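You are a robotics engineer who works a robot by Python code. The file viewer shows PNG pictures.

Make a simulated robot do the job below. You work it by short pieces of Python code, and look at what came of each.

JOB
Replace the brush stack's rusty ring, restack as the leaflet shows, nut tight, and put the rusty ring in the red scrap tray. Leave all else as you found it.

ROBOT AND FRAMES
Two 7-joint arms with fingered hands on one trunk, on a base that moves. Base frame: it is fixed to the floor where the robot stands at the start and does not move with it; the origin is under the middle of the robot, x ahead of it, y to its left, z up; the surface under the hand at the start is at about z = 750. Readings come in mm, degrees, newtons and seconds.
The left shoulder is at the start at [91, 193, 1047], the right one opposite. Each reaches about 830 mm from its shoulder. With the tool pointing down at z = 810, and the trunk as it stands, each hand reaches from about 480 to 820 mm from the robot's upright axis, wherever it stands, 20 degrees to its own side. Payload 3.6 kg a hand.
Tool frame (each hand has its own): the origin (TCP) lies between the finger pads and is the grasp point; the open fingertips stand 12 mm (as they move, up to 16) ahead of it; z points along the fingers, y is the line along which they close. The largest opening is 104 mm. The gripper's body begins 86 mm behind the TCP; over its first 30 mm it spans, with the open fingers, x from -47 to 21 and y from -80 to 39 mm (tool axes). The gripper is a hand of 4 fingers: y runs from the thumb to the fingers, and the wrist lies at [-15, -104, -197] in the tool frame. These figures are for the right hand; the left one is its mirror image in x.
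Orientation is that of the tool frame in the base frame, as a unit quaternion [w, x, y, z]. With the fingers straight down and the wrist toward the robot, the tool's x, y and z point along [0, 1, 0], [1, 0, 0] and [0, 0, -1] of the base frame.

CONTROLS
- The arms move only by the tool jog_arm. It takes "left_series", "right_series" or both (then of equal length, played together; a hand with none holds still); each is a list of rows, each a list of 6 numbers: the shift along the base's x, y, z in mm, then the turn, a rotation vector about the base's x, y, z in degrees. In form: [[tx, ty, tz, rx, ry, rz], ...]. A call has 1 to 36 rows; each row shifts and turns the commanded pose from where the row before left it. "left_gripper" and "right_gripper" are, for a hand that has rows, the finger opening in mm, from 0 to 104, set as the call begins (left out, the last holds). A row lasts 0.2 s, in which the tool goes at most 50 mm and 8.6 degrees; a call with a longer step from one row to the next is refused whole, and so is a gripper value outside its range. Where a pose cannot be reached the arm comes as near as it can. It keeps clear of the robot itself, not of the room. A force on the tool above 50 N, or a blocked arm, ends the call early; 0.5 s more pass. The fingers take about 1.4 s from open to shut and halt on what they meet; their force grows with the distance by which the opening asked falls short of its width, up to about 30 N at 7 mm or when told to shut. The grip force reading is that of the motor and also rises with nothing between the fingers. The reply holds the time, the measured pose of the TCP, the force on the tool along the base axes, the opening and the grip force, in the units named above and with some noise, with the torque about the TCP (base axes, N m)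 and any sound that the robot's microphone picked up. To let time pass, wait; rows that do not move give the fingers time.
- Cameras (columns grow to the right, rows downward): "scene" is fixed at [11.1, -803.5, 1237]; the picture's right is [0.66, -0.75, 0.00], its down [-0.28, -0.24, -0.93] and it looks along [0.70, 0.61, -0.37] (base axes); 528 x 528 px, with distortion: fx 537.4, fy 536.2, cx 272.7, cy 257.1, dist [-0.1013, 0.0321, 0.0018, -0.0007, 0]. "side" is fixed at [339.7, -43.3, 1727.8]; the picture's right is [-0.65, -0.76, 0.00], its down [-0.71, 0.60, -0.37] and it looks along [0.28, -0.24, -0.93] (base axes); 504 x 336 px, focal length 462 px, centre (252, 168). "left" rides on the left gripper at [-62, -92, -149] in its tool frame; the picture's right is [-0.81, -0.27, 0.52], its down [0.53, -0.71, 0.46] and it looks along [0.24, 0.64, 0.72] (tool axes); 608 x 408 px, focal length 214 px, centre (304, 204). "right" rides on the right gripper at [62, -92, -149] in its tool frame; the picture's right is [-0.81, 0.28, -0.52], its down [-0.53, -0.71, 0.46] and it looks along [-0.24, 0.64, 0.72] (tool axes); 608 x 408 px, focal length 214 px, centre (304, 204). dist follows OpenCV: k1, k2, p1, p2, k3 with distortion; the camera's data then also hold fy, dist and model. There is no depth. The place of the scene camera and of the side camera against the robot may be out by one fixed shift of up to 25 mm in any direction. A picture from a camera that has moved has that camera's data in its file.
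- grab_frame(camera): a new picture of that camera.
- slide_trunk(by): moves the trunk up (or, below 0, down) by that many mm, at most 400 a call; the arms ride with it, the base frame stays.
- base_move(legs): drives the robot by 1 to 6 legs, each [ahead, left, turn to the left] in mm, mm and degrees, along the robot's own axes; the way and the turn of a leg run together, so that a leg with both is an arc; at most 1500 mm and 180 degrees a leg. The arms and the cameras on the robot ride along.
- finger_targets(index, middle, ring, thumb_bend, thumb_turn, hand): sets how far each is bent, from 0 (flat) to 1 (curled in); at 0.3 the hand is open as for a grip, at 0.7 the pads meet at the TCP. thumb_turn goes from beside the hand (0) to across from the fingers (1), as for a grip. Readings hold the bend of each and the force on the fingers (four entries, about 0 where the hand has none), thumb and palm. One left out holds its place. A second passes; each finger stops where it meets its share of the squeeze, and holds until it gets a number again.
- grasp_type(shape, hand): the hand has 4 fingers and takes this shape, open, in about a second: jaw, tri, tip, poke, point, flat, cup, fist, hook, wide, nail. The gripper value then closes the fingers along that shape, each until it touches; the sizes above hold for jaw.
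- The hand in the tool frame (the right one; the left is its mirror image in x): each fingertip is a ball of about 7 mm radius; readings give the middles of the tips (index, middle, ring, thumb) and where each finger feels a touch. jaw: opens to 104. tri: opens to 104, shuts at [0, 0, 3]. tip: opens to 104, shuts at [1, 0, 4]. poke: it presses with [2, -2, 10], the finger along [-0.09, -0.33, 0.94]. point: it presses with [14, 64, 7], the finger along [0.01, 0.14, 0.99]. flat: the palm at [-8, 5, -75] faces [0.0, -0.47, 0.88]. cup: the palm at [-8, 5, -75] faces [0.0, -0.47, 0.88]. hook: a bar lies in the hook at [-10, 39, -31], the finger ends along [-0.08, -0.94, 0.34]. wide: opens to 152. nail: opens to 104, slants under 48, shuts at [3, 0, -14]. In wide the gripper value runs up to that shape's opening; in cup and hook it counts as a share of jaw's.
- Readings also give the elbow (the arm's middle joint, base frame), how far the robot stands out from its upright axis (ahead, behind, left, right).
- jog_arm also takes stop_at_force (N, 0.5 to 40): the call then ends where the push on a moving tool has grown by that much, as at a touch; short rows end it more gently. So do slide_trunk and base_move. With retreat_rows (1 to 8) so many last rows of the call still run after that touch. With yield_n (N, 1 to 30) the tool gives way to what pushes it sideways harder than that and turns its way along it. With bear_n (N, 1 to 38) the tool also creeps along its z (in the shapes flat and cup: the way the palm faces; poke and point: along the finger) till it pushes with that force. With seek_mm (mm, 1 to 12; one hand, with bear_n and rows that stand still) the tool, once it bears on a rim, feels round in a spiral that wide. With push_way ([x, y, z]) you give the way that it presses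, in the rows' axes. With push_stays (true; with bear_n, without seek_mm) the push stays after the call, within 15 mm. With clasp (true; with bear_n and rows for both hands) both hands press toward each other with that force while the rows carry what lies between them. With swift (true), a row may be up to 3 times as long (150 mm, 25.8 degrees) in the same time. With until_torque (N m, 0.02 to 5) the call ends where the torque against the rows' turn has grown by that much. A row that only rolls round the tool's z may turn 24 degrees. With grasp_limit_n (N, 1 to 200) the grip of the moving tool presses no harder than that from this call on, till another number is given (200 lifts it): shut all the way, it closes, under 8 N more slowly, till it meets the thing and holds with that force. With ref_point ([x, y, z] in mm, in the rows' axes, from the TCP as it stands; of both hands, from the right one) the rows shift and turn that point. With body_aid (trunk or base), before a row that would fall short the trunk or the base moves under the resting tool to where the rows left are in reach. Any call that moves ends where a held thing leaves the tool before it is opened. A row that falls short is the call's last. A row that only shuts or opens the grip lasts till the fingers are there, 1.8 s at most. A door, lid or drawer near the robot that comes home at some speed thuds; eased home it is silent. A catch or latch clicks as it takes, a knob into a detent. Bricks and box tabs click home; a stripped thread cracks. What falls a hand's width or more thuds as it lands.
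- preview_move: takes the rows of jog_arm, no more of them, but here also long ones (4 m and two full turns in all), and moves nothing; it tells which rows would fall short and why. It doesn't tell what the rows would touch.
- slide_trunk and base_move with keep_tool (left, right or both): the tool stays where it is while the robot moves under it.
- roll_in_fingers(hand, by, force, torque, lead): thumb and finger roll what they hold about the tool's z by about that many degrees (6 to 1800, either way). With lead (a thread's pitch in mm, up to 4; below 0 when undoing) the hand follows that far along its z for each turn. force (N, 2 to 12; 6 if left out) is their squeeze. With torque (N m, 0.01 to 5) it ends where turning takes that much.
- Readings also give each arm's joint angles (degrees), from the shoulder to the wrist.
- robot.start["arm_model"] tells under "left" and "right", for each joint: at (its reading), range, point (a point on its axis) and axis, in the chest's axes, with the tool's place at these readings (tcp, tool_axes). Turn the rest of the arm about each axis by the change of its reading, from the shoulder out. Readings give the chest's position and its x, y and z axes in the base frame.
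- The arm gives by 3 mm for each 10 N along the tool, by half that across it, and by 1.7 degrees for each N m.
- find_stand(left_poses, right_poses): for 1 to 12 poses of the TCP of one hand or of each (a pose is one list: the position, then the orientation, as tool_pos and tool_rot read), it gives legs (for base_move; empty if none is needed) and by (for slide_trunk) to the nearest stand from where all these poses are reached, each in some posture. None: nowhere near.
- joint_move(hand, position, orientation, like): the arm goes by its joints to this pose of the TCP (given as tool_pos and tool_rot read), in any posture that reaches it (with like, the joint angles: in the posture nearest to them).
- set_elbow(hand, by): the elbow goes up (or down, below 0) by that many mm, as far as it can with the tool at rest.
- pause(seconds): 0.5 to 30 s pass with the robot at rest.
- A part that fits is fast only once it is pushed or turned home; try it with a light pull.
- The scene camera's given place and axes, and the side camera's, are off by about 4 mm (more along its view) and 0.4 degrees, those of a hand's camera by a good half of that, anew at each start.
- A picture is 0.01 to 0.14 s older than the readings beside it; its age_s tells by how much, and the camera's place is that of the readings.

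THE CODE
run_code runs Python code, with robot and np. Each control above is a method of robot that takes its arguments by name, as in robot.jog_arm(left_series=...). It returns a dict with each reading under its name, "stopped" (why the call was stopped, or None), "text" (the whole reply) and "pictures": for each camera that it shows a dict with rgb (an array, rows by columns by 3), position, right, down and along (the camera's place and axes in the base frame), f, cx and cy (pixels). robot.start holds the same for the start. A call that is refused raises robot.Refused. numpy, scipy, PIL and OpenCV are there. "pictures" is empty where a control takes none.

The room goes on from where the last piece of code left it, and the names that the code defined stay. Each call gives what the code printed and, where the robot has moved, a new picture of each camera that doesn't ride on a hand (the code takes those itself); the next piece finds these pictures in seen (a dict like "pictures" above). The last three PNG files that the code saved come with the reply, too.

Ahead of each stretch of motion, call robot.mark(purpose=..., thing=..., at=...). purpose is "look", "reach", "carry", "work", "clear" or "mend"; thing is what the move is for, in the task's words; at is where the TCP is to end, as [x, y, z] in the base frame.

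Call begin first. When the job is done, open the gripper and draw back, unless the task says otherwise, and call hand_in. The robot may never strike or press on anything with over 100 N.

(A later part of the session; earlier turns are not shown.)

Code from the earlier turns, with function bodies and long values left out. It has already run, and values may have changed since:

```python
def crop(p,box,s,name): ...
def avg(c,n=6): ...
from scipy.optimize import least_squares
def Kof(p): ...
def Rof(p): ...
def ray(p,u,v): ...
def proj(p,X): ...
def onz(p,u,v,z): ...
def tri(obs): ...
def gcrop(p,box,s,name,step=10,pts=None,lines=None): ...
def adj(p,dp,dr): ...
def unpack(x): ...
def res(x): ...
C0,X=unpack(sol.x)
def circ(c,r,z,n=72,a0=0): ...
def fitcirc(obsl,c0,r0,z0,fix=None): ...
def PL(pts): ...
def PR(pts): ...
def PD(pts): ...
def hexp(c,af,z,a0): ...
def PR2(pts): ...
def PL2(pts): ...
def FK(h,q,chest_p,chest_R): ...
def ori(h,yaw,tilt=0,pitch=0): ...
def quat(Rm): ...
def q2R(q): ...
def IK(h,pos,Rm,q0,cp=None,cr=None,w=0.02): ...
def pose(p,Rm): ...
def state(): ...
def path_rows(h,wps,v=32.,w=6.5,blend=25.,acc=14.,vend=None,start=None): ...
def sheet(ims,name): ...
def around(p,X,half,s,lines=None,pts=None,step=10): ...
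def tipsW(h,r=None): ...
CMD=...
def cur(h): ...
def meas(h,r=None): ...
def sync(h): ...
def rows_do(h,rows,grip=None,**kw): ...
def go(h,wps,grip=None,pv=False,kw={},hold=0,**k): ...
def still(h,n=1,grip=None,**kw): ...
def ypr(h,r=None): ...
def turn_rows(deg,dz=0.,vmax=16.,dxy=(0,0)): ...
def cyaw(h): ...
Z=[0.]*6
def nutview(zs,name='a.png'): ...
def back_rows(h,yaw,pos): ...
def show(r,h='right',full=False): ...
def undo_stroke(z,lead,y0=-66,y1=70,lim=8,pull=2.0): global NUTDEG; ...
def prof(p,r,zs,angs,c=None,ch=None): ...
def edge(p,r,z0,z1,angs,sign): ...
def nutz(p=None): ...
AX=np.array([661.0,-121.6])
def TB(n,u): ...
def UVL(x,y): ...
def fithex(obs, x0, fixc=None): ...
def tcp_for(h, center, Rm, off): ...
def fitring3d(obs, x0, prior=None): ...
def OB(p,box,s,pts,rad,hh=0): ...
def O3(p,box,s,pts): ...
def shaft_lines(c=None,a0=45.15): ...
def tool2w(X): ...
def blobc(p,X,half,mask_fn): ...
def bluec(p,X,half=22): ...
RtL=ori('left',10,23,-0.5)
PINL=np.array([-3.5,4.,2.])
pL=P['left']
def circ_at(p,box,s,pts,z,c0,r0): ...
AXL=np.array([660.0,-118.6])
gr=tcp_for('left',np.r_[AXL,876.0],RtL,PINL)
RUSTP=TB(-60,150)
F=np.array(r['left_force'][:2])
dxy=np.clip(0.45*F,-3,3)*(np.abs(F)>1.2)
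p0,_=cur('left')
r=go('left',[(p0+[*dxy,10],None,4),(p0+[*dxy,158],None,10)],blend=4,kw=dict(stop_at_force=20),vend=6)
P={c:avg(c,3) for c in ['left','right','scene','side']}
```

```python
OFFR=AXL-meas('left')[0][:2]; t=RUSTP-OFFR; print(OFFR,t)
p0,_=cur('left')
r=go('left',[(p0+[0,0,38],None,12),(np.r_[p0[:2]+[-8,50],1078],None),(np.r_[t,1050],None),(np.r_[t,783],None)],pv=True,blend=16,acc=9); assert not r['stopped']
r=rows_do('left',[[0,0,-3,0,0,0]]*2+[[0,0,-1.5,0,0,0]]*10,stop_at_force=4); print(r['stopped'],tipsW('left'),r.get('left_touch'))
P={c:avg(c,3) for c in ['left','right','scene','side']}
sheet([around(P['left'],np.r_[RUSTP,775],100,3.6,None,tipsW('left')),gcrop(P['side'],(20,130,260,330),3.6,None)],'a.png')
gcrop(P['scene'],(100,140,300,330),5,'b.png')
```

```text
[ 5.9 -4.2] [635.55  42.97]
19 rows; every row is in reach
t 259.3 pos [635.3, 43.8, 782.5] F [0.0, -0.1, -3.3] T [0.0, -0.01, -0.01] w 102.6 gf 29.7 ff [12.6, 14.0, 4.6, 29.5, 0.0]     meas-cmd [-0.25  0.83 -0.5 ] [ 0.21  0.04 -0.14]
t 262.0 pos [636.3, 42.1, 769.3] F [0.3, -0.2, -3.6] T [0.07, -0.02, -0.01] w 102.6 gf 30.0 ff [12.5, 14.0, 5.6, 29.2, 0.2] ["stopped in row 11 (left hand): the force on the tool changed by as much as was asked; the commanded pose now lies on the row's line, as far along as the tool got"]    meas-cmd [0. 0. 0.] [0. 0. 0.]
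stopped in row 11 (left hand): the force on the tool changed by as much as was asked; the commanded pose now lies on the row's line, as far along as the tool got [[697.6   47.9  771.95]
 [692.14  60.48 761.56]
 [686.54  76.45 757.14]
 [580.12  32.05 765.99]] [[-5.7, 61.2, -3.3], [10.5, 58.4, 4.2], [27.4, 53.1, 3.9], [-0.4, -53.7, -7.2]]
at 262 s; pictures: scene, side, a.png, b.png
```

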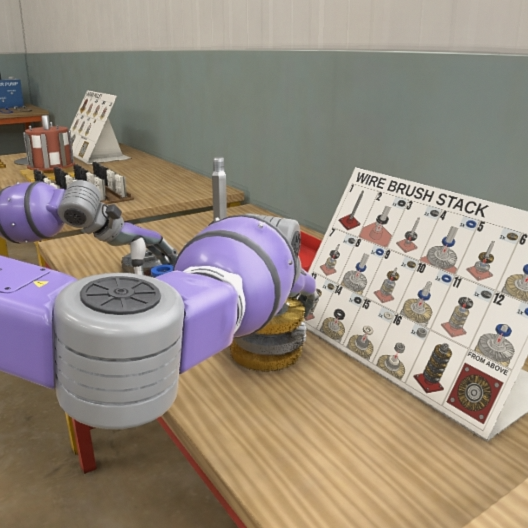

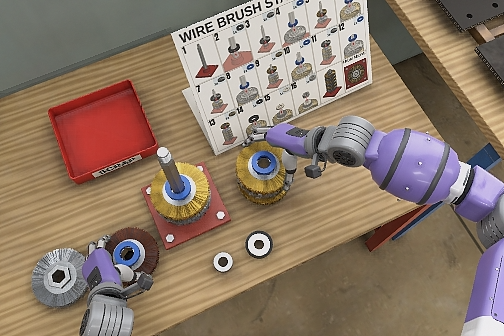

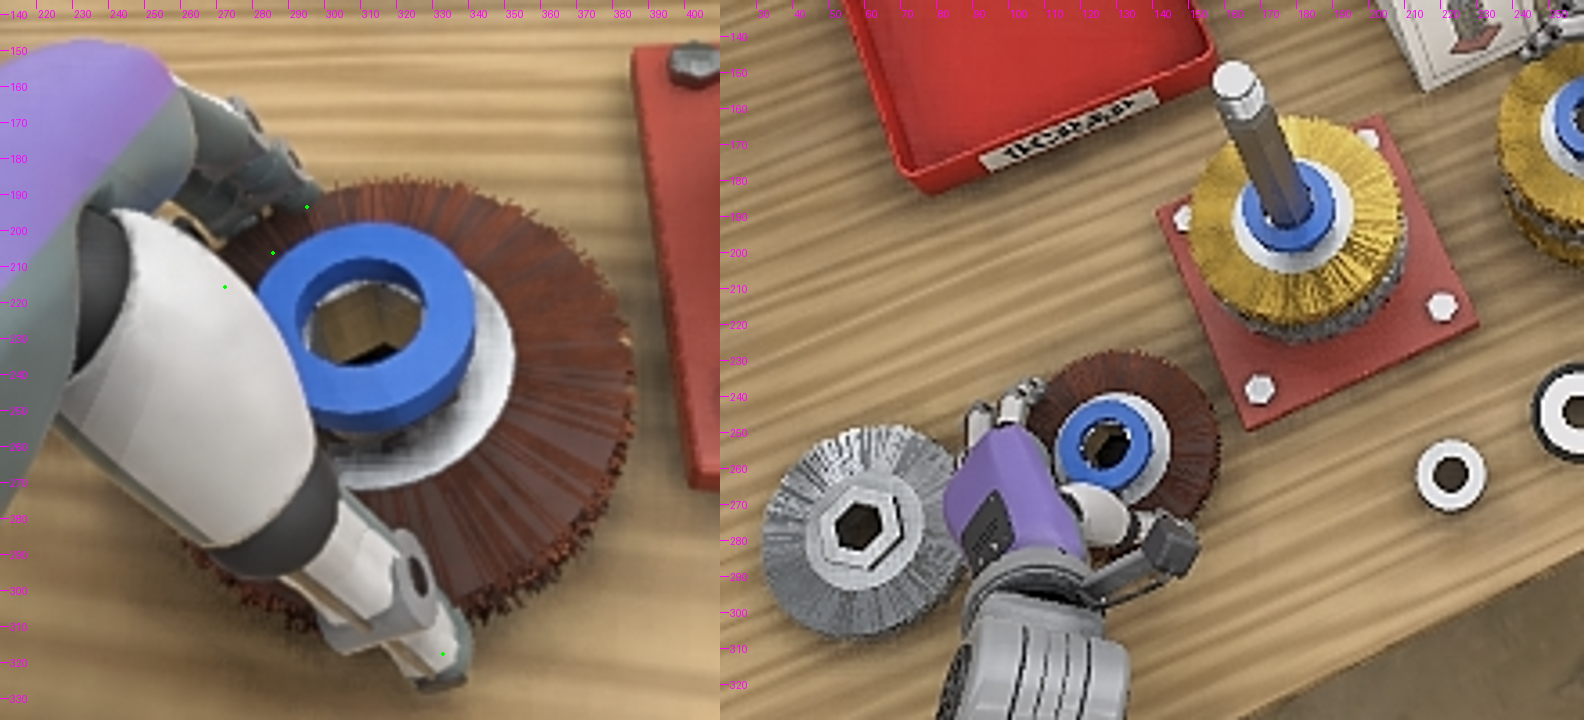

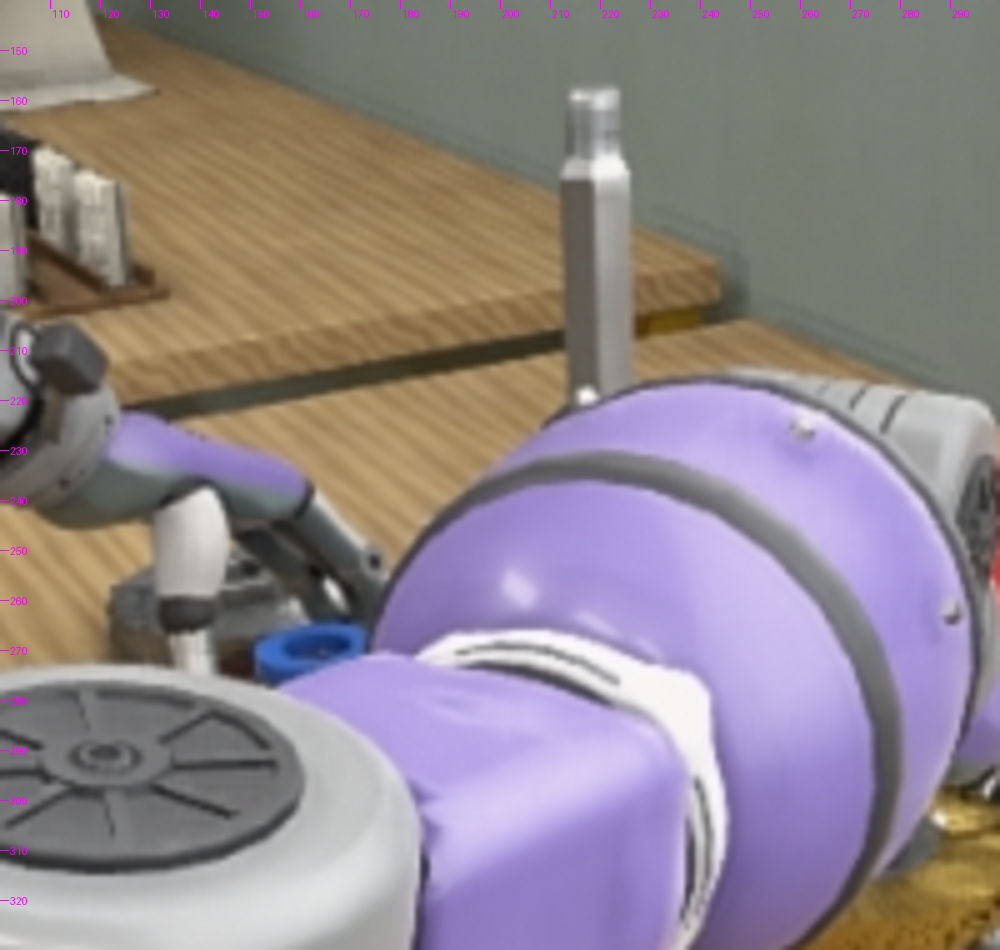

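```python
RV=ori('left',0)
robot.mark(purpose='reach',thing='blue spacer on the rusty ring',at=[*RUSTP,785.5])
p0,_=cur('left')
r=rows_do('left',[Z,Z,Z]+path_rows('left',[(p0+[0,0,22],None,12),(np.r_[RUSTP,818],RV)],blend=8,v=20),grip=130); assert not r['stopped']
r=robot.grasp_type(shape='tri',hand='left'); show(r,'left'); print(r['left_fingertips'])
P={c:avg(c,3) for c in ['left','side']}
pL=P['left']
sheet([around(pL,np.r_[RUSTP,785],80,5,[circ(RUSTP,25,787.5),circ(RUSTP,57.5,768)],tipsW('left')),gcrop(P['side'],(20,130,260,330),3.6,None)],'a.png')
gcrop(pL,(0,0,608,408),2,'b.png',step=40)
```

```text
t 265.5 pos [641.4, 38.7, 818.6] F [-0.2, 0.2, -0.3] T [0.03, 0.03, 0.01] w 130.1 gf 0.0 ff [0.0, 0.0, 0.0, 0.1, 0.0]     meas-cmd [-0.05 -0.07  0.6 ] [-0.32  0.16  0.16]
t 266.4 pos [641.4, 38.8, 818.3] F [-0.3, 0.2, -0.2] T [-0.03, 0.01, 0.02] w 101.4 gf 0.1 ff [0.1, 0.0, 0.0, 0.1, 0.0]  [[-7.9, 58.8, 2.9], [8.9, 59.3, 2.8], [25.3, -6.8, -51.8], [-1.5, -61.1, 1.2]]
at 266 s; pictures: scene, side, a.png, b.png
```

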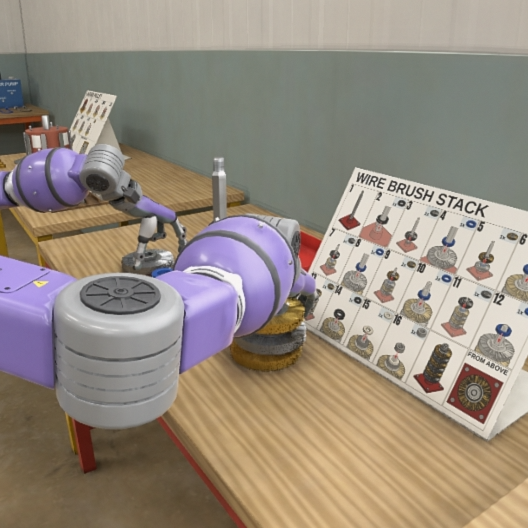

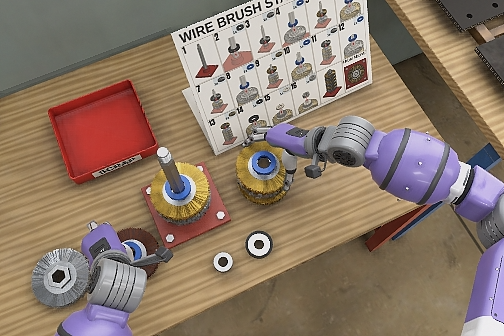

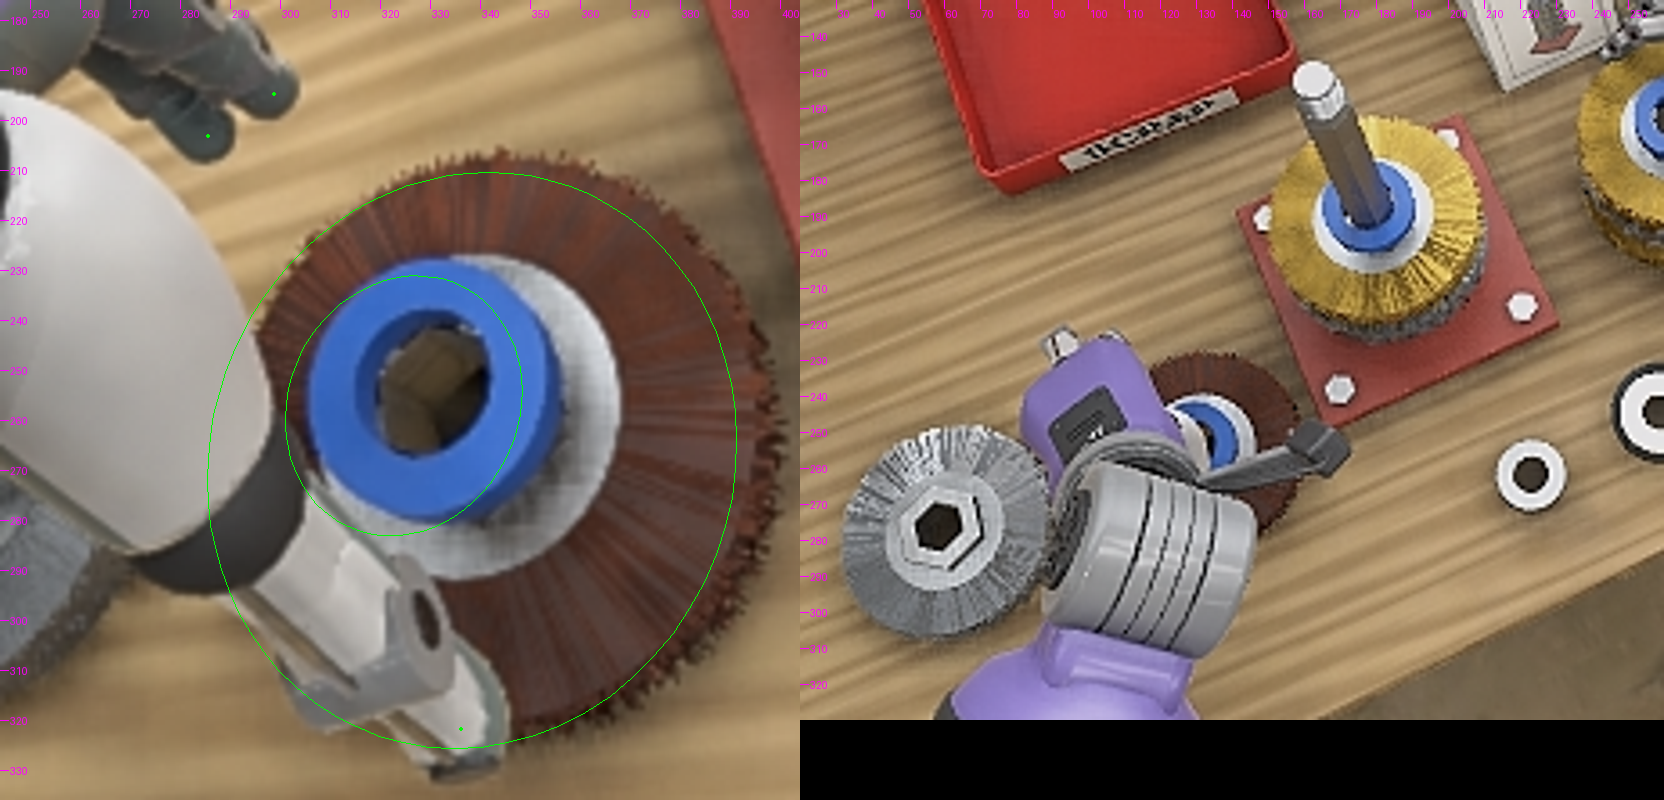

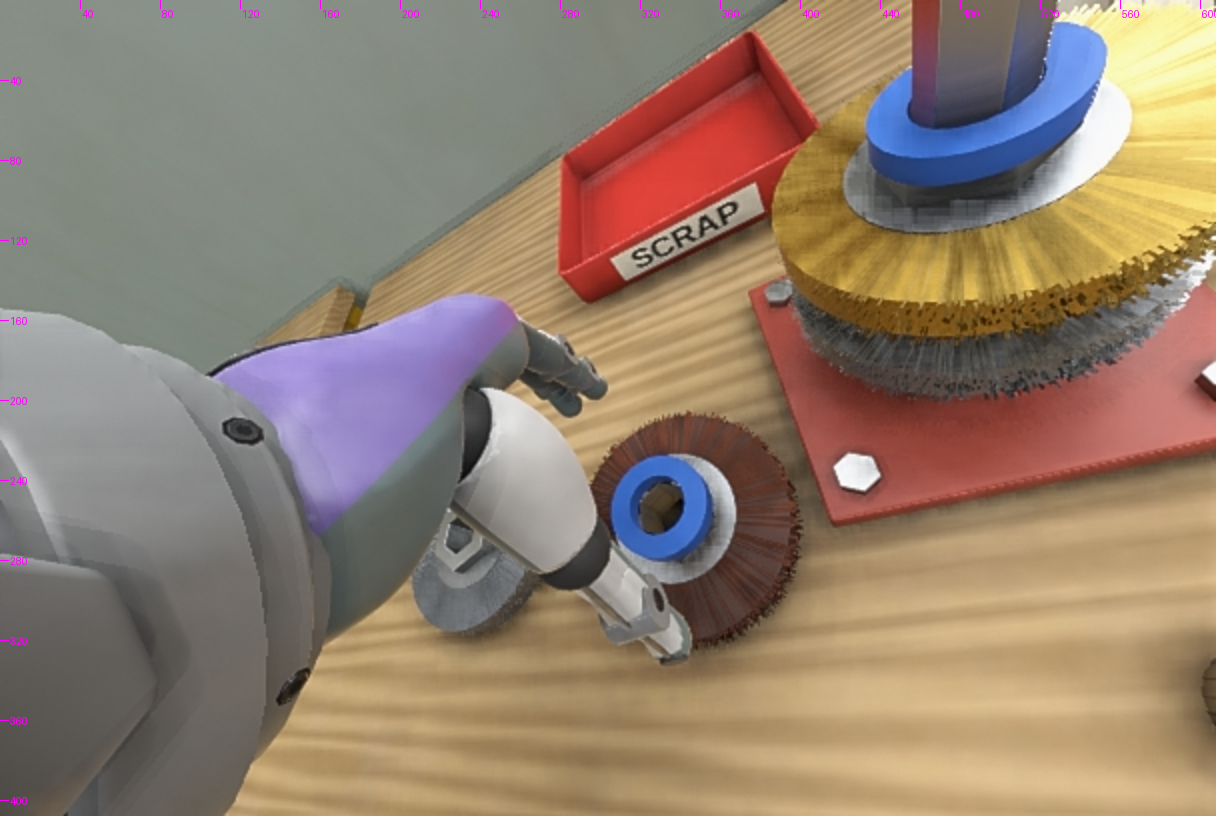

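```python
u,v=proj(pL,np.r_[RUSTP,785])[0]; box=(int(u-80),int(v-80)); print(box)
outer=[(308,390),(330,315),(380,268),(435,256),(495,275),(535,325),(546,385),(525,460),(470,508),(410,518),(350,490),(318,445)]
for z in (785,787.5): print(z,circ_at(pL,box,5,outer,z,RUSTP,25),circ_at(pL,box,5,[(355,385),(375,335),(430,310),(478,335),(491,385),(470,435),(415,460),(368,435)],z,RUSTP,14))
for z in (766,768): print('disc',z,circ_at(pL,box,5,[(490,254),(560,280),(608,345),(620,420),(590,510),(520,565),(440,578),(320,475)],z,RUSTP,33))
sd=dict(C0['side']); sd['rgb']=P['side']['rgb']
u,v=blobc(sd,np.r_[697,165,777],8,lambda im: im.mean(2)<110); print('spare by side cam',onz(sd,u,v,777))
```

```text
(244, 176)
785 [643.9  33.7  25.6] [643.2  33.9  14.6]
787.5 [642.6  33.   25.2] [642.   33.2  14.4]
disc 766 [644.3  34.3  33.8]
disc 768 [643.3  33.8  33.5]
spare by side cam [697.25 166.25 777.  ]
at 266 s; pictures: none, as the robot has not moved
```

```python
RUSTC=np.array([643.0,33.6]); SPC=np.array([697.2,165.3])
r=go('left',[(np.r_[643.3,33.2,802],None),(np.r_[643.3,33.2,785.0],None,8)],grip=64,blend=6,v=14,hold=1); assert not r['stopped']
r=still('left',2,grip=0,grasp_limit_n=8); print(r['left_fingertips'],r.get('left_touch')); print(tipsW('left'))
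robot.mark(purpose='carry',thing='blue spacer',at=[*SPC,785.5])
p0,_=cur('left')
r=go('left',[(p0+[0,0,24],None,12),(np.r_[SPC+[-8,-20],815],None),(np.r_[SPC+[0.7,0],803],None,12)],blend=10,v=25); assert not r['stopped']
print(r['left_fingertips'],r.get('left_touch'))
P={c:avg(c,3) for c in ['left','side']}
pL=P['left']
sheet([around(pL,np.r_[SPC,790],80,6),gcrop(P['side'],(20,200,180,330),4,None)],'a.png')
```

```text
t 267.8 pos [642.6, 33.1, 785.7] F [1.0, 0.8, -0.6] T [0.02, 0.01, 0.02] w 64.1 gf 0.0 ff [0.1, 0.0, 0.0, 0.0, 0.0]     meas-cmd [-0.7 -0.1  0.7] [-0.49  0.16  0.16]
t 269.3 pos [642.4, 32.8, 785.6] F [-0.1, -0.7, 0.3] T [-0.02, -0.01, -0.02] w 43.3 gf 8.6 ff [3.4, 3.2, 0.0, 6.5, 0.1]     meas-cmd [-0.9 -0.4  0.6] [-0.49  0.16  0.16]
[[-8.7, 28.1, 3.7], [9.1, 28.2, 3.8], [25.2, -6.9, -58.6], [0.1, -29.9, 2.8]] [[-6.4, 22.9, 4.1], [7.2, 22.5, 4.1], None, [0.4, -25.0, 2.3]]
[[670.51  24.15 781.89]
 [670.56  41.95 781.64]
 [635.59  58.48 844.  ]
 [612.49  32.79 782.88]]
t 271.7 pos [698.7, 166.7, 803.0] F [-0.1, -0.6, -0.5] T [0.01, 0.02, 0.0] w 42.3 gf 8.0 ff [3.7, 4.1, 0.0, 7.7, 0.0]     meas-cmd [0.8 1.4 0. ] [-0.32  0.    0.16]
[[-8.5, 26.9, 4.7], [9.1, 28.2, 3.8], [25.3, -5.0, -65.3], [-0.1, -31.1, 3.2]] [[-5.2, 22.8, 3.8], [7.4, 23.7, 3.7], None, [0.0, -25.1, 3.7]]
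at 272 s; pictures: scene, side, a.png
```

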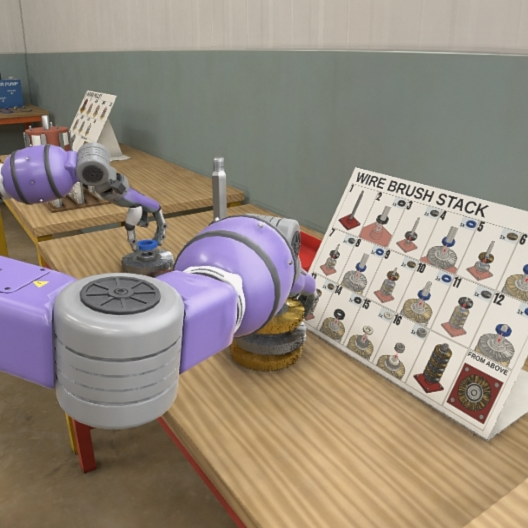

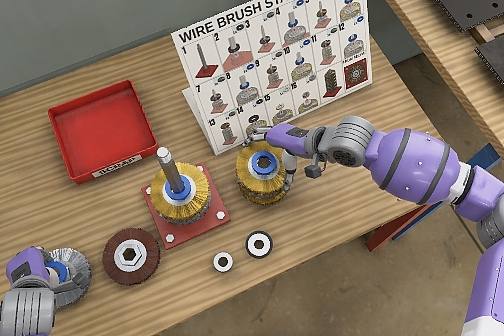

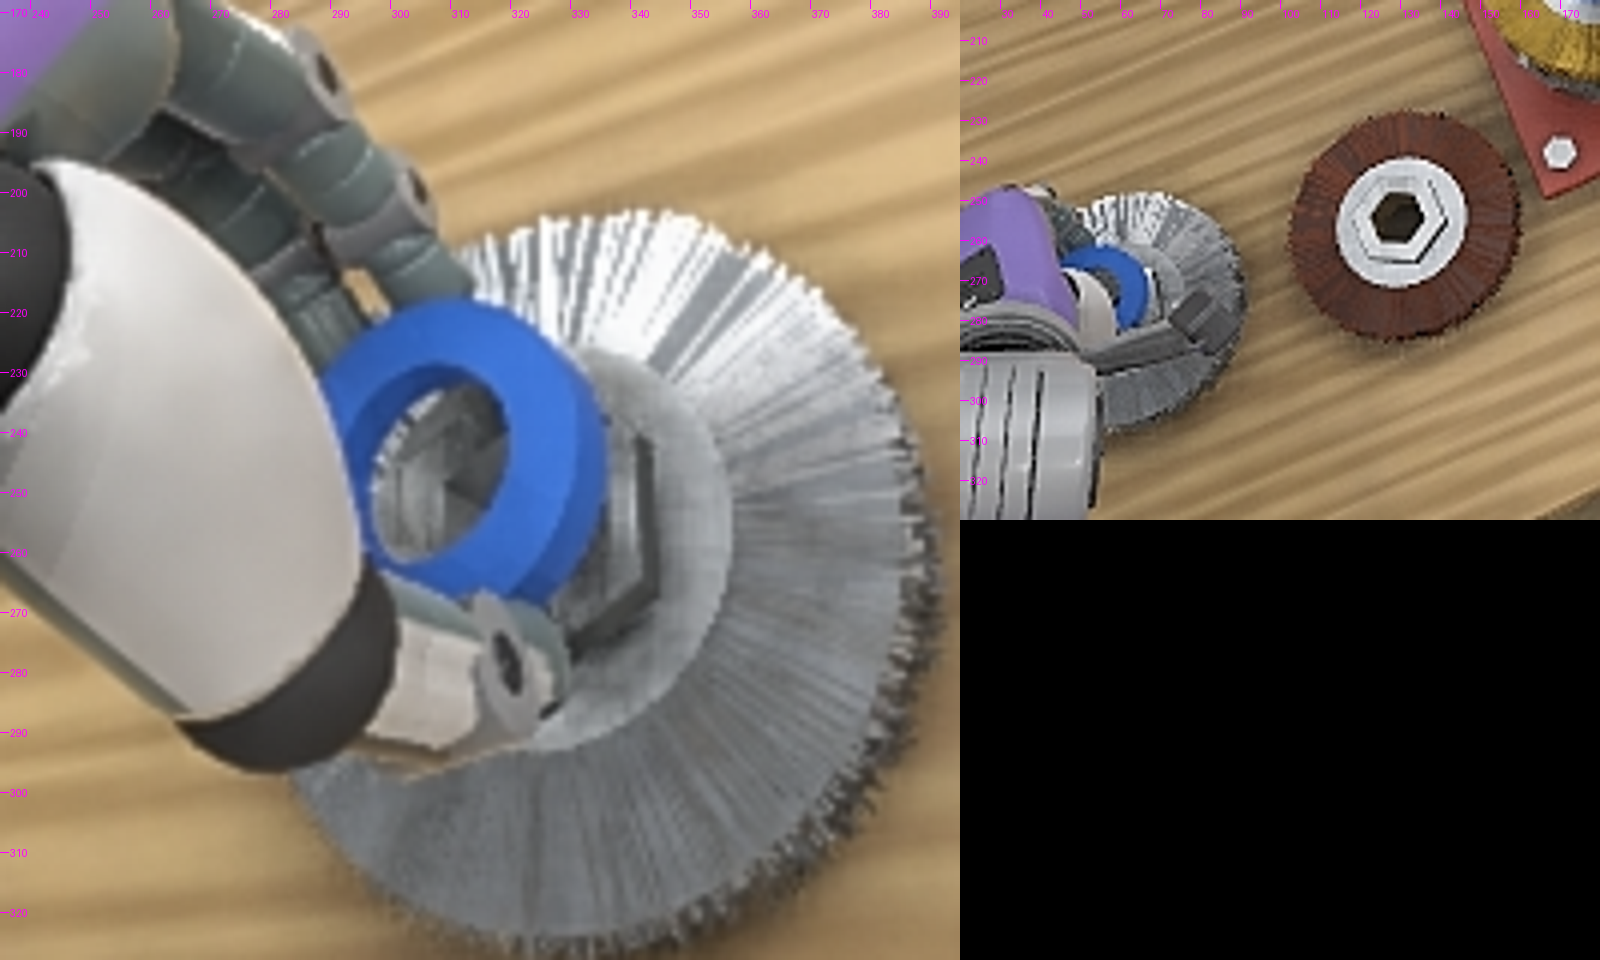

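```python
u,v=proj(pL,np.r_[SPC,790])[0]; box=(int(u-80),int(v-80)); print(box)
for z in (803,805.2):
    print(z,circ_at(pL,box,6,[(320,370),(380,316),(450,297),(510,310),(558,360),(577,435),(560,510),(515,580)],z,SPC,25),circ_at(pL,box,6,[(347,460),(365,405),(440,363),(490,380),(511,440),(492,505),(420,563),(380,555)],z,SPC,14))
for z in (767,769): print('disc',z,circ_at(pL,box,6,[(590,348),(660,375),(710,435),(732,520),(718,610),(665,700),(600,742),(540,751)],z,SPC,33),circ_at(pL,box,6,[(545,218),(660,212),(770,260),(860,360),(905,480),(900,620),(840,770),(720,890),(560,935),(420,900),(330,825),(292,775)],z,SPC,57))
print([np.round(onz(pL,box[0]+x/6,box[1]+y/6,777.3)[:2],1) for x,y in [(637,432),(641,580),(447,478)]])
```

```text
(235, 168)
803 [698.4 168.5  24.8] [697.3 167.5  14.2]
805.2 [697.  167.5  24.4] [696.  166.6  14. ]
disc 767 [696.6 168.1  32.8] [697.7 167.   57.4]
disc 769 [695.6 167.5  32.5] [696.7 166.4  56.8]
[array([698.1, 143.5]), array([677.6, 152.2]), array([707.9, 175.2])]
at 272 s; pictures: none, as the robot has not moved
```

```python
r=rows_do('left',[[-0.5,-0.2,-3,0,0,0],[-0.5,-0.2,-4,0,0,0],[0,0,-3,0,0,0],[0,0,-2.5,0,0,0]]+[[0,0,-1.2,0,0,0]]*7,stop_at_force=3); print(tipsW('left'))
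robot.mark(purpose='reach',thing='new ring with its spacer',at=[*SPC,762])
p0,_=cur('left')
r=rows_do('left',[Z]+path_rows('left',[(p0+[0,0,22],None,12)]),grip=66); assert not r['stopped']
r=robot.grasp_type(shape='wide',hand='left'); show(r,'left')
P={c:avg(c,3) for c in ['left','side']}
pL=P['left']
sheet([around(pL,np.r_[SPC,780],80,6),gcrop(P['side'],(20,200,180,330),4,None)],'a.png')
```

```text
t 274.6 pos [696.7, 164.8, 784.9] F [-0.3, 1.0, -0.1] T [-0.01, -0.04, 0.02] w 42.3 gf 7.8 ff [3.7, 4.3, 0.0, 7.7, 0.1] ["stopped in row 11 (left hand): the force on the tool changed by as much as was asked; the commanded pose now lies on the row's line, as far along as the tool got"]    meas-cmd [0. 0. 0.] [0. 0. 0.]
[[723.62 156.28 780.35]
 [723.52 173.98 780.97]
 [691.42 190.38 850.07]
 [665.61 164.69 781.57]]
t 276.9 pos [697.0, 165.4, 805.4] F [-0.5, -0.1, 0.7] T [-0.01, 0.01, 0.0] w 65.5 gf 0.0 ff [0.0, 0.0, 0.0, 0.0, 0.0]     meas-cmd [ 0.3  0.6 -1.5] [0.08 0.08 0.  ]
t 277.8 pos [696.8, 165.6, 805.2] F [0.4, 0.0, 0.0] T [-0.01, 0.0, -0.02] w 148.7 gf 0.1 ff [0.0, 0.0, 0.0, 0.1, 0.0]
at 278 s; pictures: scene, side, a.png
```

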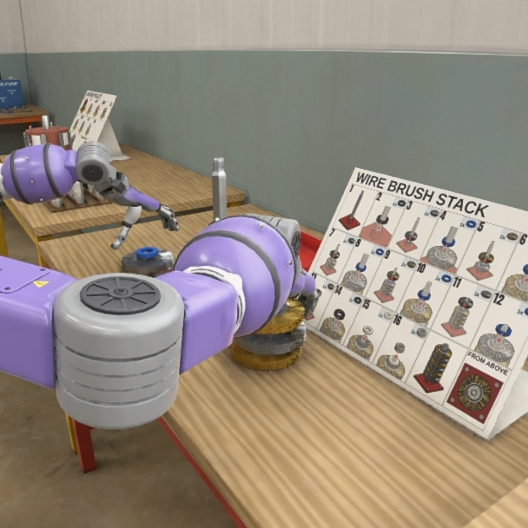

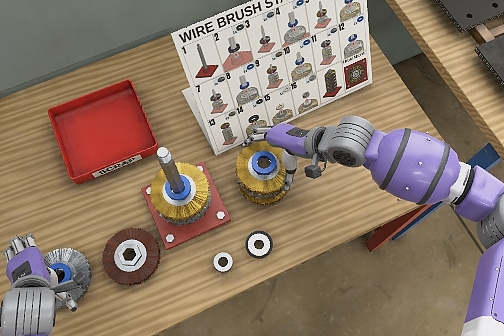

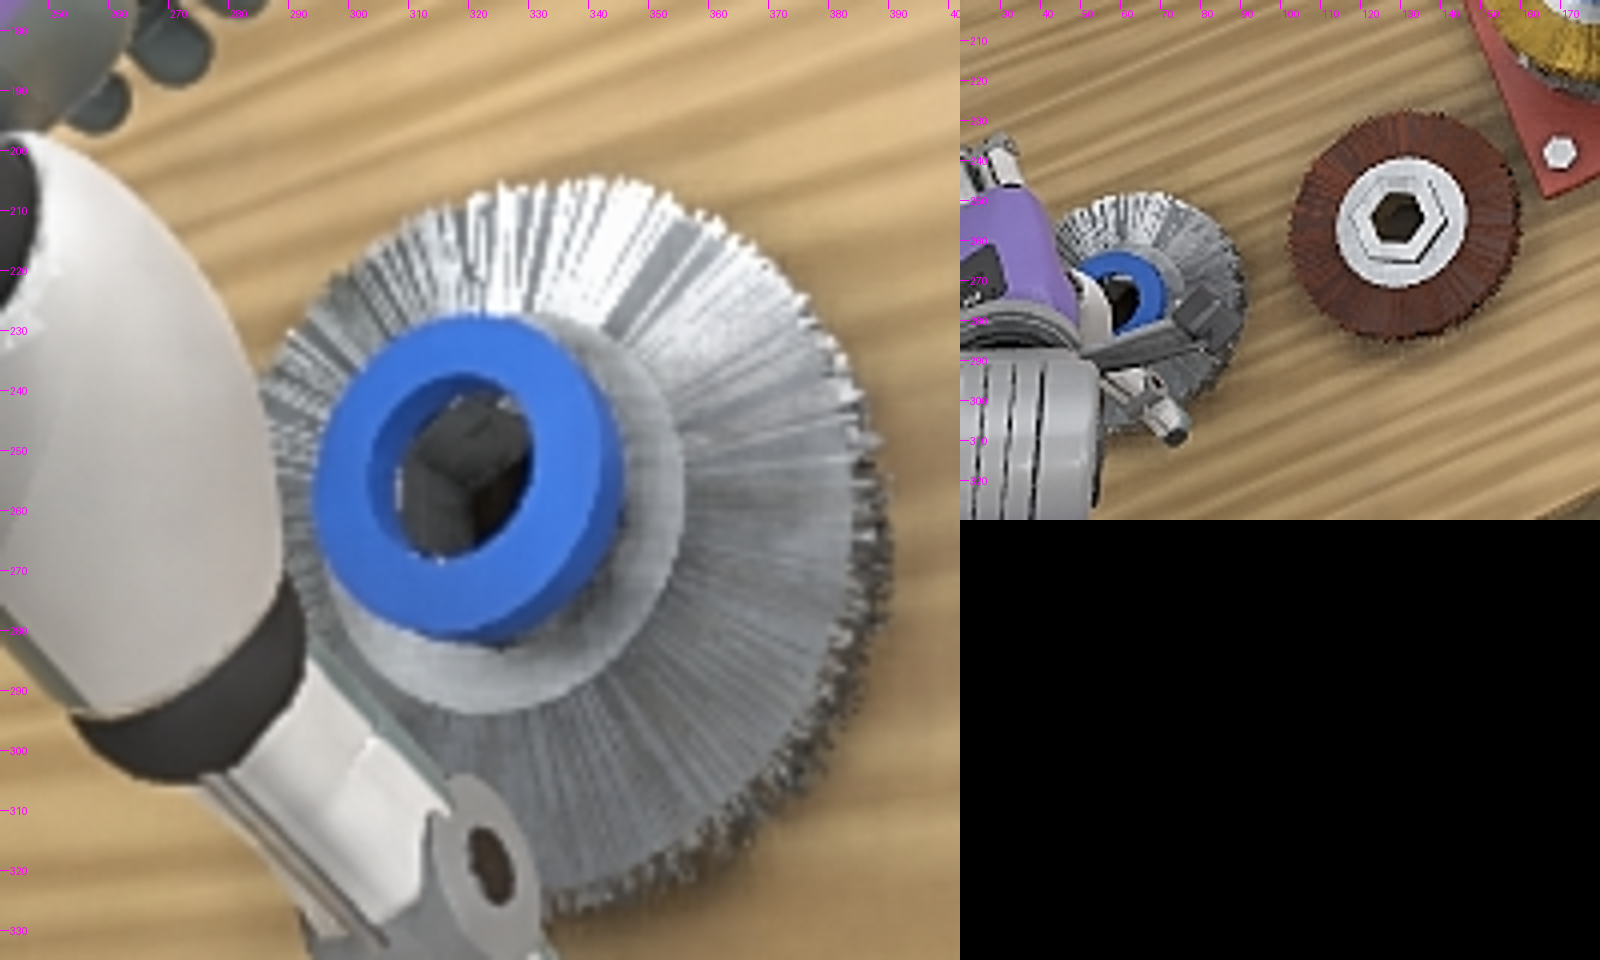

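```python
u,v=proj(pL,np.r_[SPC,780])[0]; box=(int(u-80),int(v-80))
for z in (767,769): print('disc',z,circ_at(pL,box,6,[(540,312),(610,340),(665,400),(686,490),(668,580),(610,660),(540,704),(460,714),(390,695),(340,645)],z,SPC,33))
for z in (786,788): print('spacer',z,circ_at(pL,box,6,[(313,490),(335,405),(400,335),(470,314),(535,330),(585,385),(601,460),(580,545),(520,610),(450,636),(380,620),(330,565)],z,SPC,25))
SPC=np.array([696.8,166.8])
gs=tcp_for('left',np.r_[SPC,762.0],RV,[4,3,0]); print(gs)
r=go('left',[(np.r_[gs[:2],790],None),(gs,None,8)],grip=135,blend=5,v=12,hold=1); assert not r['stopped']
print(tipsW('left'))
r=still('left',3,grip=0,grasp_limit_n=200); print(r['left_fingertips'],r.get('left_touch')); print(tipsW('left'))
assert r['left_gripper_force']>22
NEWP=RUSTC+[6.8,4.2]
robot.mark(purpose='carry',thing='new ring with its spacer',at=[*NEWP,788])
r=rows_do('left',[[0,0,d,0,0,0] for d in (1.5,2.5,3,4,4,3)]); print(r['left_fingertips'],r.get('left_touch')); print(tipsW('left'))
P={c:avg(c,3) for c in ['left','scene']}
sheet([around(P['left'],np.r_[SPC,785],90,5),gcrop(P['scene'],(100,200,200,290),8,None)],'a.png')
```

```text
disc 767 [701.2 170.3  33.9]
disc 769 [700.2 169.6  33.5]
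spacer 786 [699.4 167.2  25. ]
spacer 788 [698.3 166.5  24.7]
[693.8 162.8 762. ]
t 279.5 pos [693.9, 162.9, 760.9] F [0.0, 0.4, 0.0] T [0.0, -0.01, 0.01] w 134.9 gf 0.1 ff [0.0, 0.0, 0.0, 0.0, 0.1]     meas-cmd [ 0.1  0.1 -1.1] [0.08 0.08 0.  ]
[[767.68 157.02 768.73]
 [769.18 174.12 766.78]
 [768.27 189.83 770.53]
 [619.28 162.52 768.39]]
t 281.6 pos [693.4, 162.7, 760.9] F [-1.3, 0.8, 1.8] T [0.02, 0.05, -0.02] w 115.1 gf 29.5 ff [18.5, 10.2, 2.2, 32.3, 0.0]     meas-cmd [-0.4 -0.1 -1.1] [0.08 0.08 0.  ]
[[-6.2, 64.1, -0.7], [12.1, 64.8, -0.5], [28.7, 60.5, -0.3], [-0.2, -59.4, 1.5]] [[-5.6, 59.2, -7.0], [12.0, 60.8, 0.7], [26.6, 55.9, -1.1], [-0.6, -54.4, -6.3]]
[[757.5  156.5  761.8 ]
 [758.2  174.8  761.55]
 [753.9  191.4  761.29]
 [634.   162.5  759.23]]
t 283.2 pos [694.1, 164.6, 779.1] F [0.2, -0.1, -4.2] T [-0.05, 0.02, 0.03] w 103.5 gf 30.0 ff [19.1, 11.1, 5.2, 34.7, 0.1]     meas-cmd [ 0.3  1.8 -0.9] [0.08 0.41 0.08]
[[-5.6, 64.5, -1.0], [10.7, 66.0, 0.1], [26.5, 61.2, 1.0], [0.6, -58.7, 1.4]] [[-6.1, 59.8, -6.4], [11.1, 61.4, -0.6], [25.5, 55.8, -2.6], [0.6, -54.3, -4.9]]
[[758.61 159.09 779.93]
 [760.08 175.39 778.78]
 [755.26 191.18 777.85]
 [635.4  165.11 777.86]]
at 283 s; pictures: scene, side, a.png
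```

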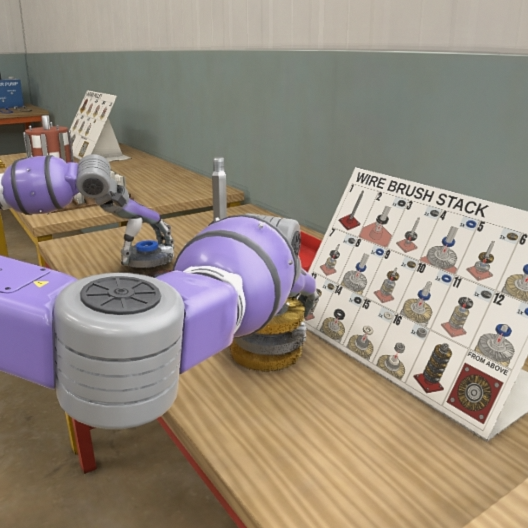

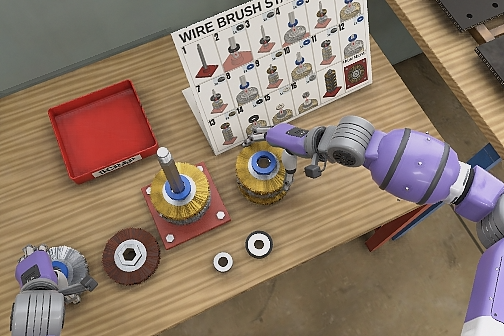

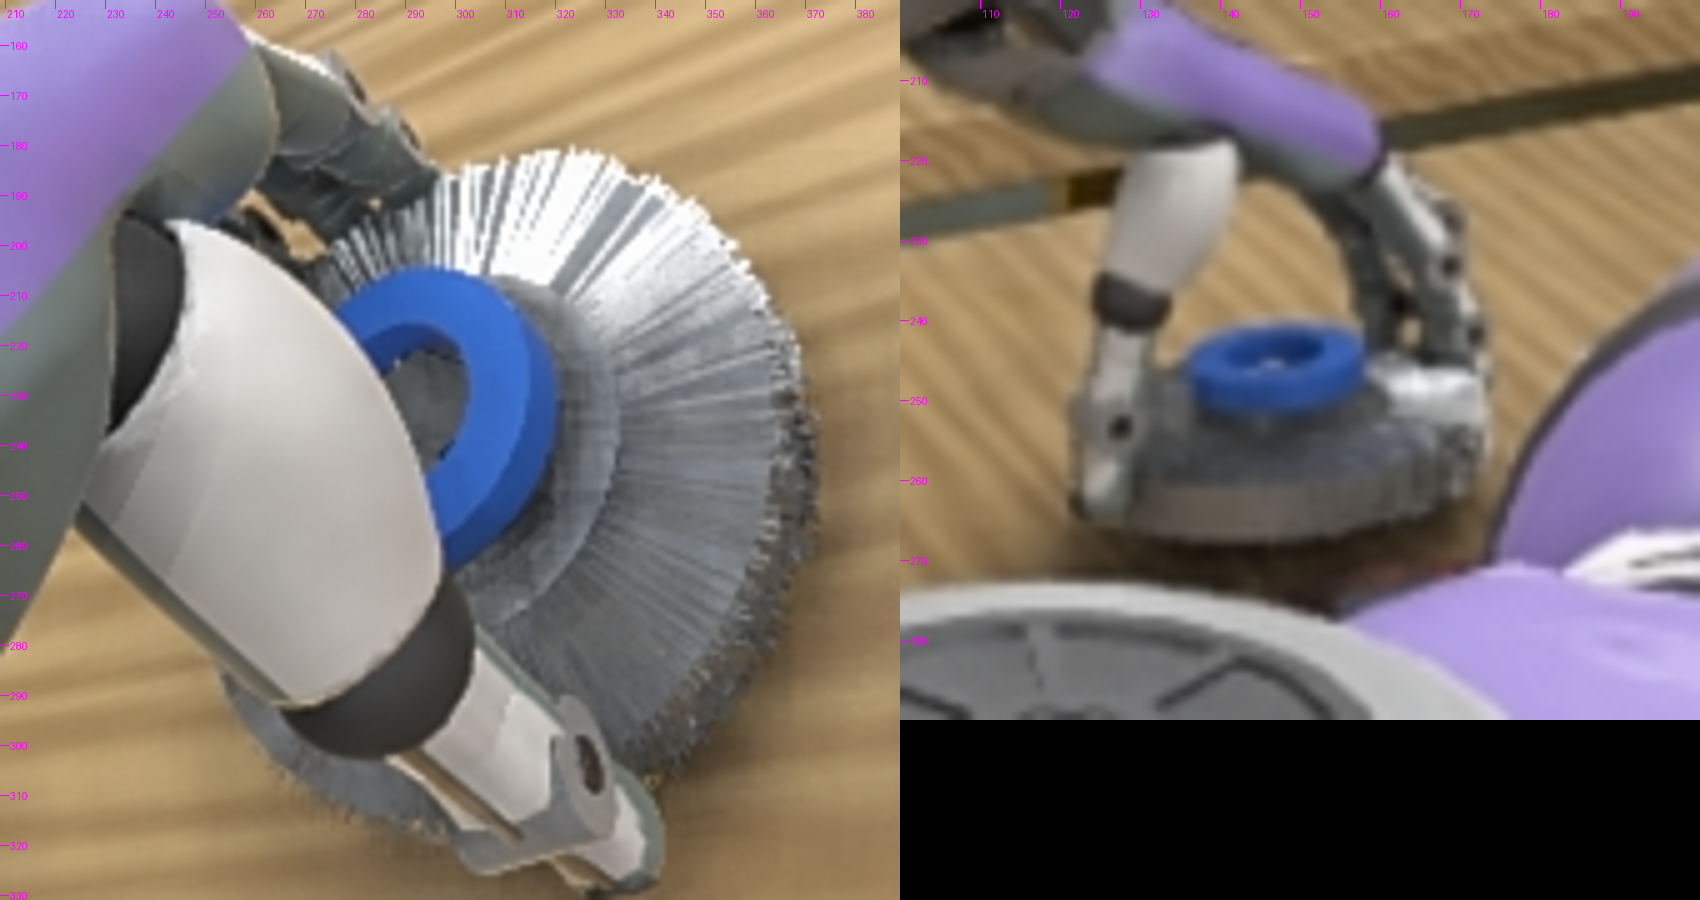

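```python
t=NEWP-[2.8,4.2]
p0,_=cur('left')
r=go('left',[(p0+[0,0,20],None,12),(np.r_[t+[8,20],804],None),(np.r_[t,797],None,12)],blend=10,v=22,acc=9); assert not r['stopped']
r=rows_do('left',[[0,0,-2.5,0,0,0]]*2+[[0,0,-1.5,0,0,0]]*8,stop_at_force=4); print(r['stopped'],tipsW('left'),r.get('left_touch'))
robot.mark(purpose='reach',thing='new ring with its spacer',at=[*NEWP,782])
RtL4=ori('left',4,23,-0.5)
gn=tcp_for('left',np.r_[NEWP,781.0],RtL4,PINL); print(gn)
p0,_=cur('left')
r=rows_do('left',[[0,0,-1.5,0,0,0],Z,Z]+path_rows('left',[(np.r_[gn[:2],796],RtL4)],start=(p0+[0,0,-1.5],CMD['left'][1]),v=20,w=5),grip=138); assert not r['stopped']
print(tipsW('left'))
P={c:avg(c,3) for c in ['left','side']}
pL=P['left']
sheet([around(pL,np.r_[NEWP,800],80,6),gcrop(P['side'],(70,190,190,310),6,None)],'a.png')
```

```text
t 285.7 pos [647.6, 33.9, 796.3] F [0.0, 0.2, -3.5] T [0.0, 0.04, 0.02] w 103.1 gf 29.8 ff [18.2, 9.7, 4.4, 31.8, 0.1]     meas-cmd [ 0.6  0.3 -0.7] [0.08 0.41 0.08]
t 287.3 pos [645.8, 35.2, 789.5] F [0.2, 0.2, -3.4] T [-0.04, 0.01, -0.01] w 103.2 gf 29.8 ff [18.7, 9.8, 5.2, 33.0, 0.1] ["stopped in row 6 (left hand): the force on the tool changed by as much as was asked; the commanded pose now lies on the row's line, as far along as the tool got"]    meas-cmd [0. 0. 0.] [0. 0. 0.]
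stopped in row 6 (left hand): the force on the tool changed by as much as was asked; the commanded pose now lies on the row's line, as far along as the tool got [[709.91  28.69 789.74]
 [712.39  46.5  789.78]
 [706.06  62.08 788.85]
 [586.    34.22 789.47]] [[-5.0, 60.2, -6.2], [10.8, 61.2, -0.1], [24.7, 56.6, -0.8], [-0.5, -54.4, -5.2]]
[645.53  41.51 781.44]
t 289.6 pos [646.2, 42.0, 794.8] F [-0.1, 0.9, -0.6] T [0.0, 0.01, -0.04] w 139.2 gf 0.1 ff [0.0, 0.0, 0.0, 0.0, 0.0]     meas-cmd [ 0.67  0.49 -1.2 ] [-0.11 -0.09  0.01]
[[721.6   44.53 805.44]
 [720.8   59.87 798.13]
 [719.59  77.75 794.5 ]
 [568.95  40.25 802.56]]
at 290 s; pictures: scene, side, a.png
```

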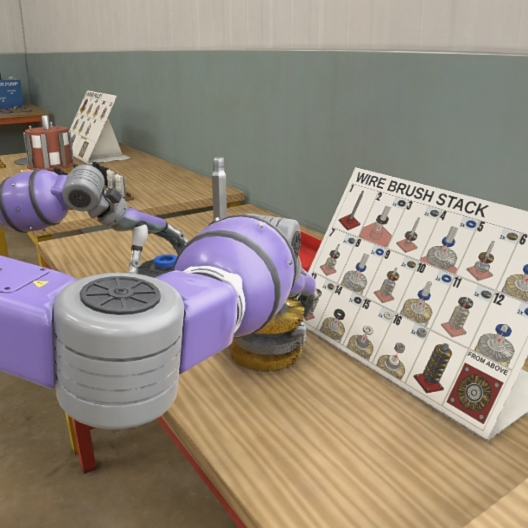

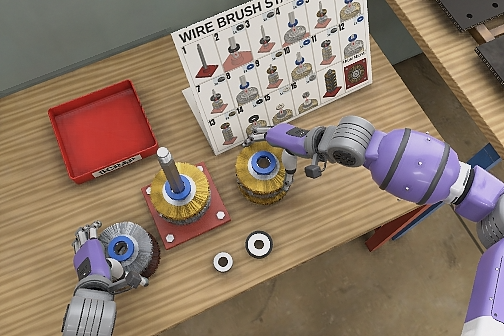

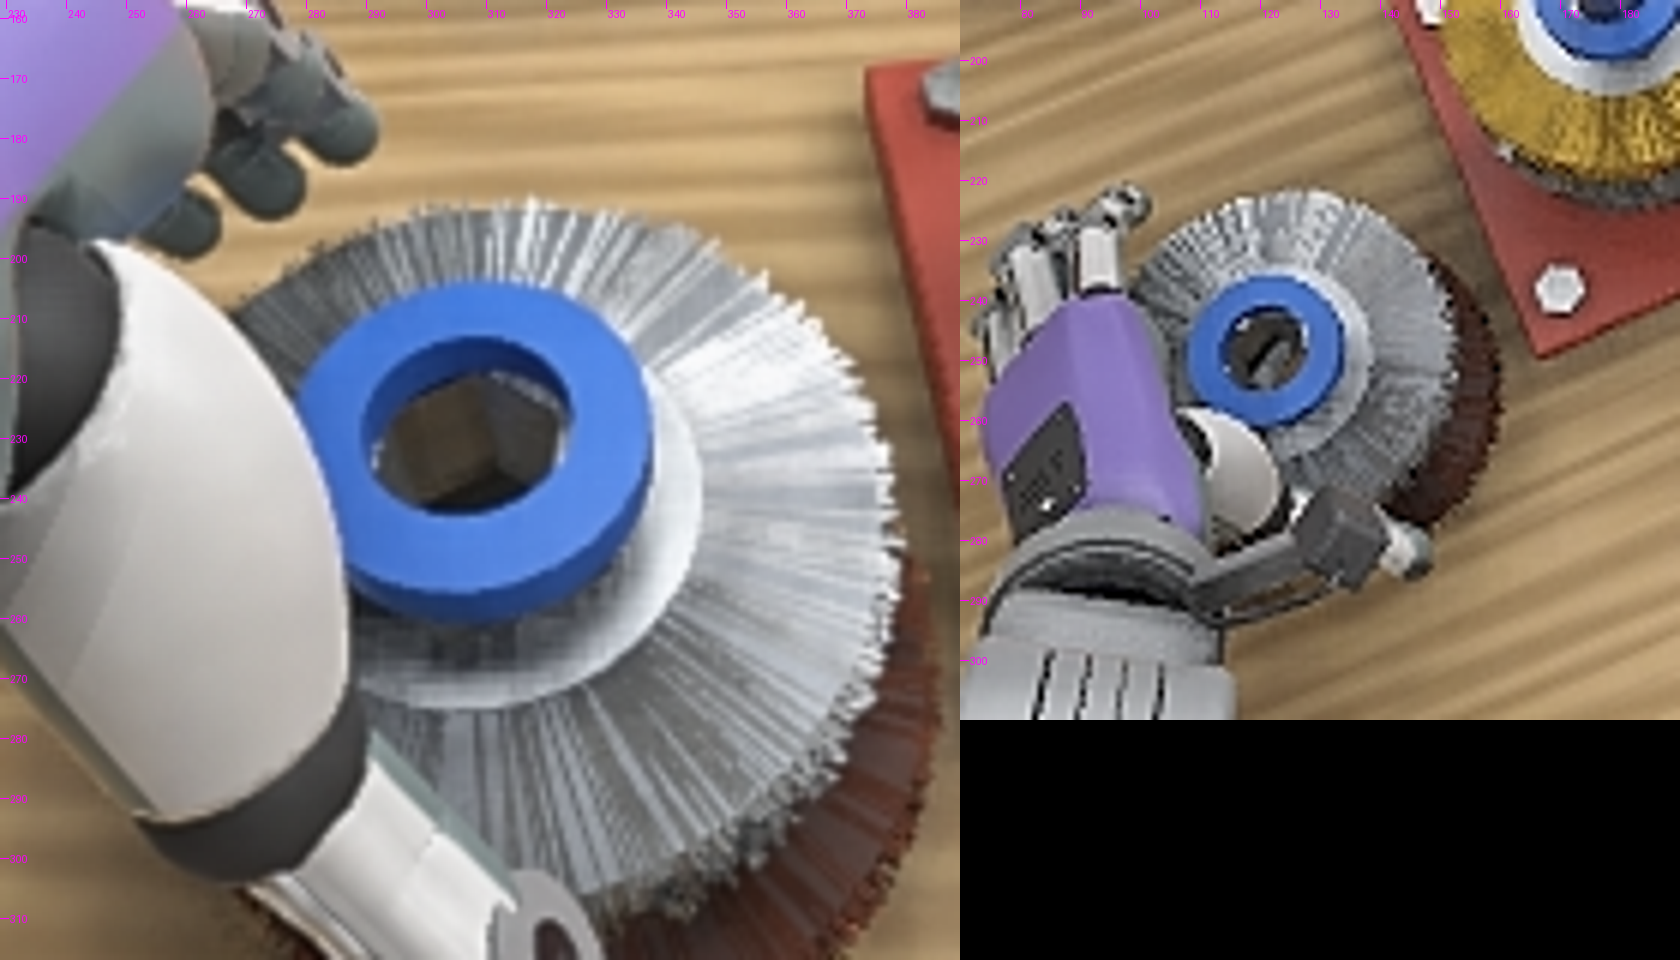

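```python
u,v=proj(pL,np.r_[NEWP,800])[0]; box=(int(u-80),int(v-80)); print(box)
for z in (812.5,): print('spacer',z,circ_at(pL,box,6,[(298,405),(340,335),(410,291),(490,280),(570,300),(625,350),(645,425),(620,505),(550,568),(450,592),(370,578)],z,NEWP,25),circ_at(pL,box,6,[(360,435),(385,372),(470,336),(540,355),(571,415),(545,480),(460,516),(390,495)],z,NEWP,14))
for z in (793,): print('disc',z,circ_at(pL,box,6,[(645,365),(688,430),(702,510),(675,595),(610,668),(530,703),(450,711),(370,697)],z,NEWP,33),circ_at(pL,box,6,[(240,310),(340,245),(450,210),(560,208),(690,240),(800,320),(870,430),(888,550),(850,680),(760,800),(640,880)],z,NEWP,57))
sd=dict(C0['side']); sd['rgb']=P['side']['rgb']
u,v,n=bluec(sd,np.r_[NEWP,812]); print('side cam: new',onz(sd,u,v,812),'rusty',onz(sd,129.4,254,776.5))
pL8=avg('left',8); q=dict(pL8); q['rgb']=(255*(pL8['rgb']/255.)**0.6).astype(np.uint8)
gcrop(q,(280,205,335,250),16,'a.png',step=5)
```

```text
(229, 157)
spacer 812.5 [652.2  38.2  24.8] [652.3  37.9  14.5]
disc 793 [653.5  39.5  33.4] [653.   38.5  57.1]
side cam: new [653.62  42.62 812.  ] rusty [643.4   32.04 776.5 ]
at 290 s; pictures: a.png
```

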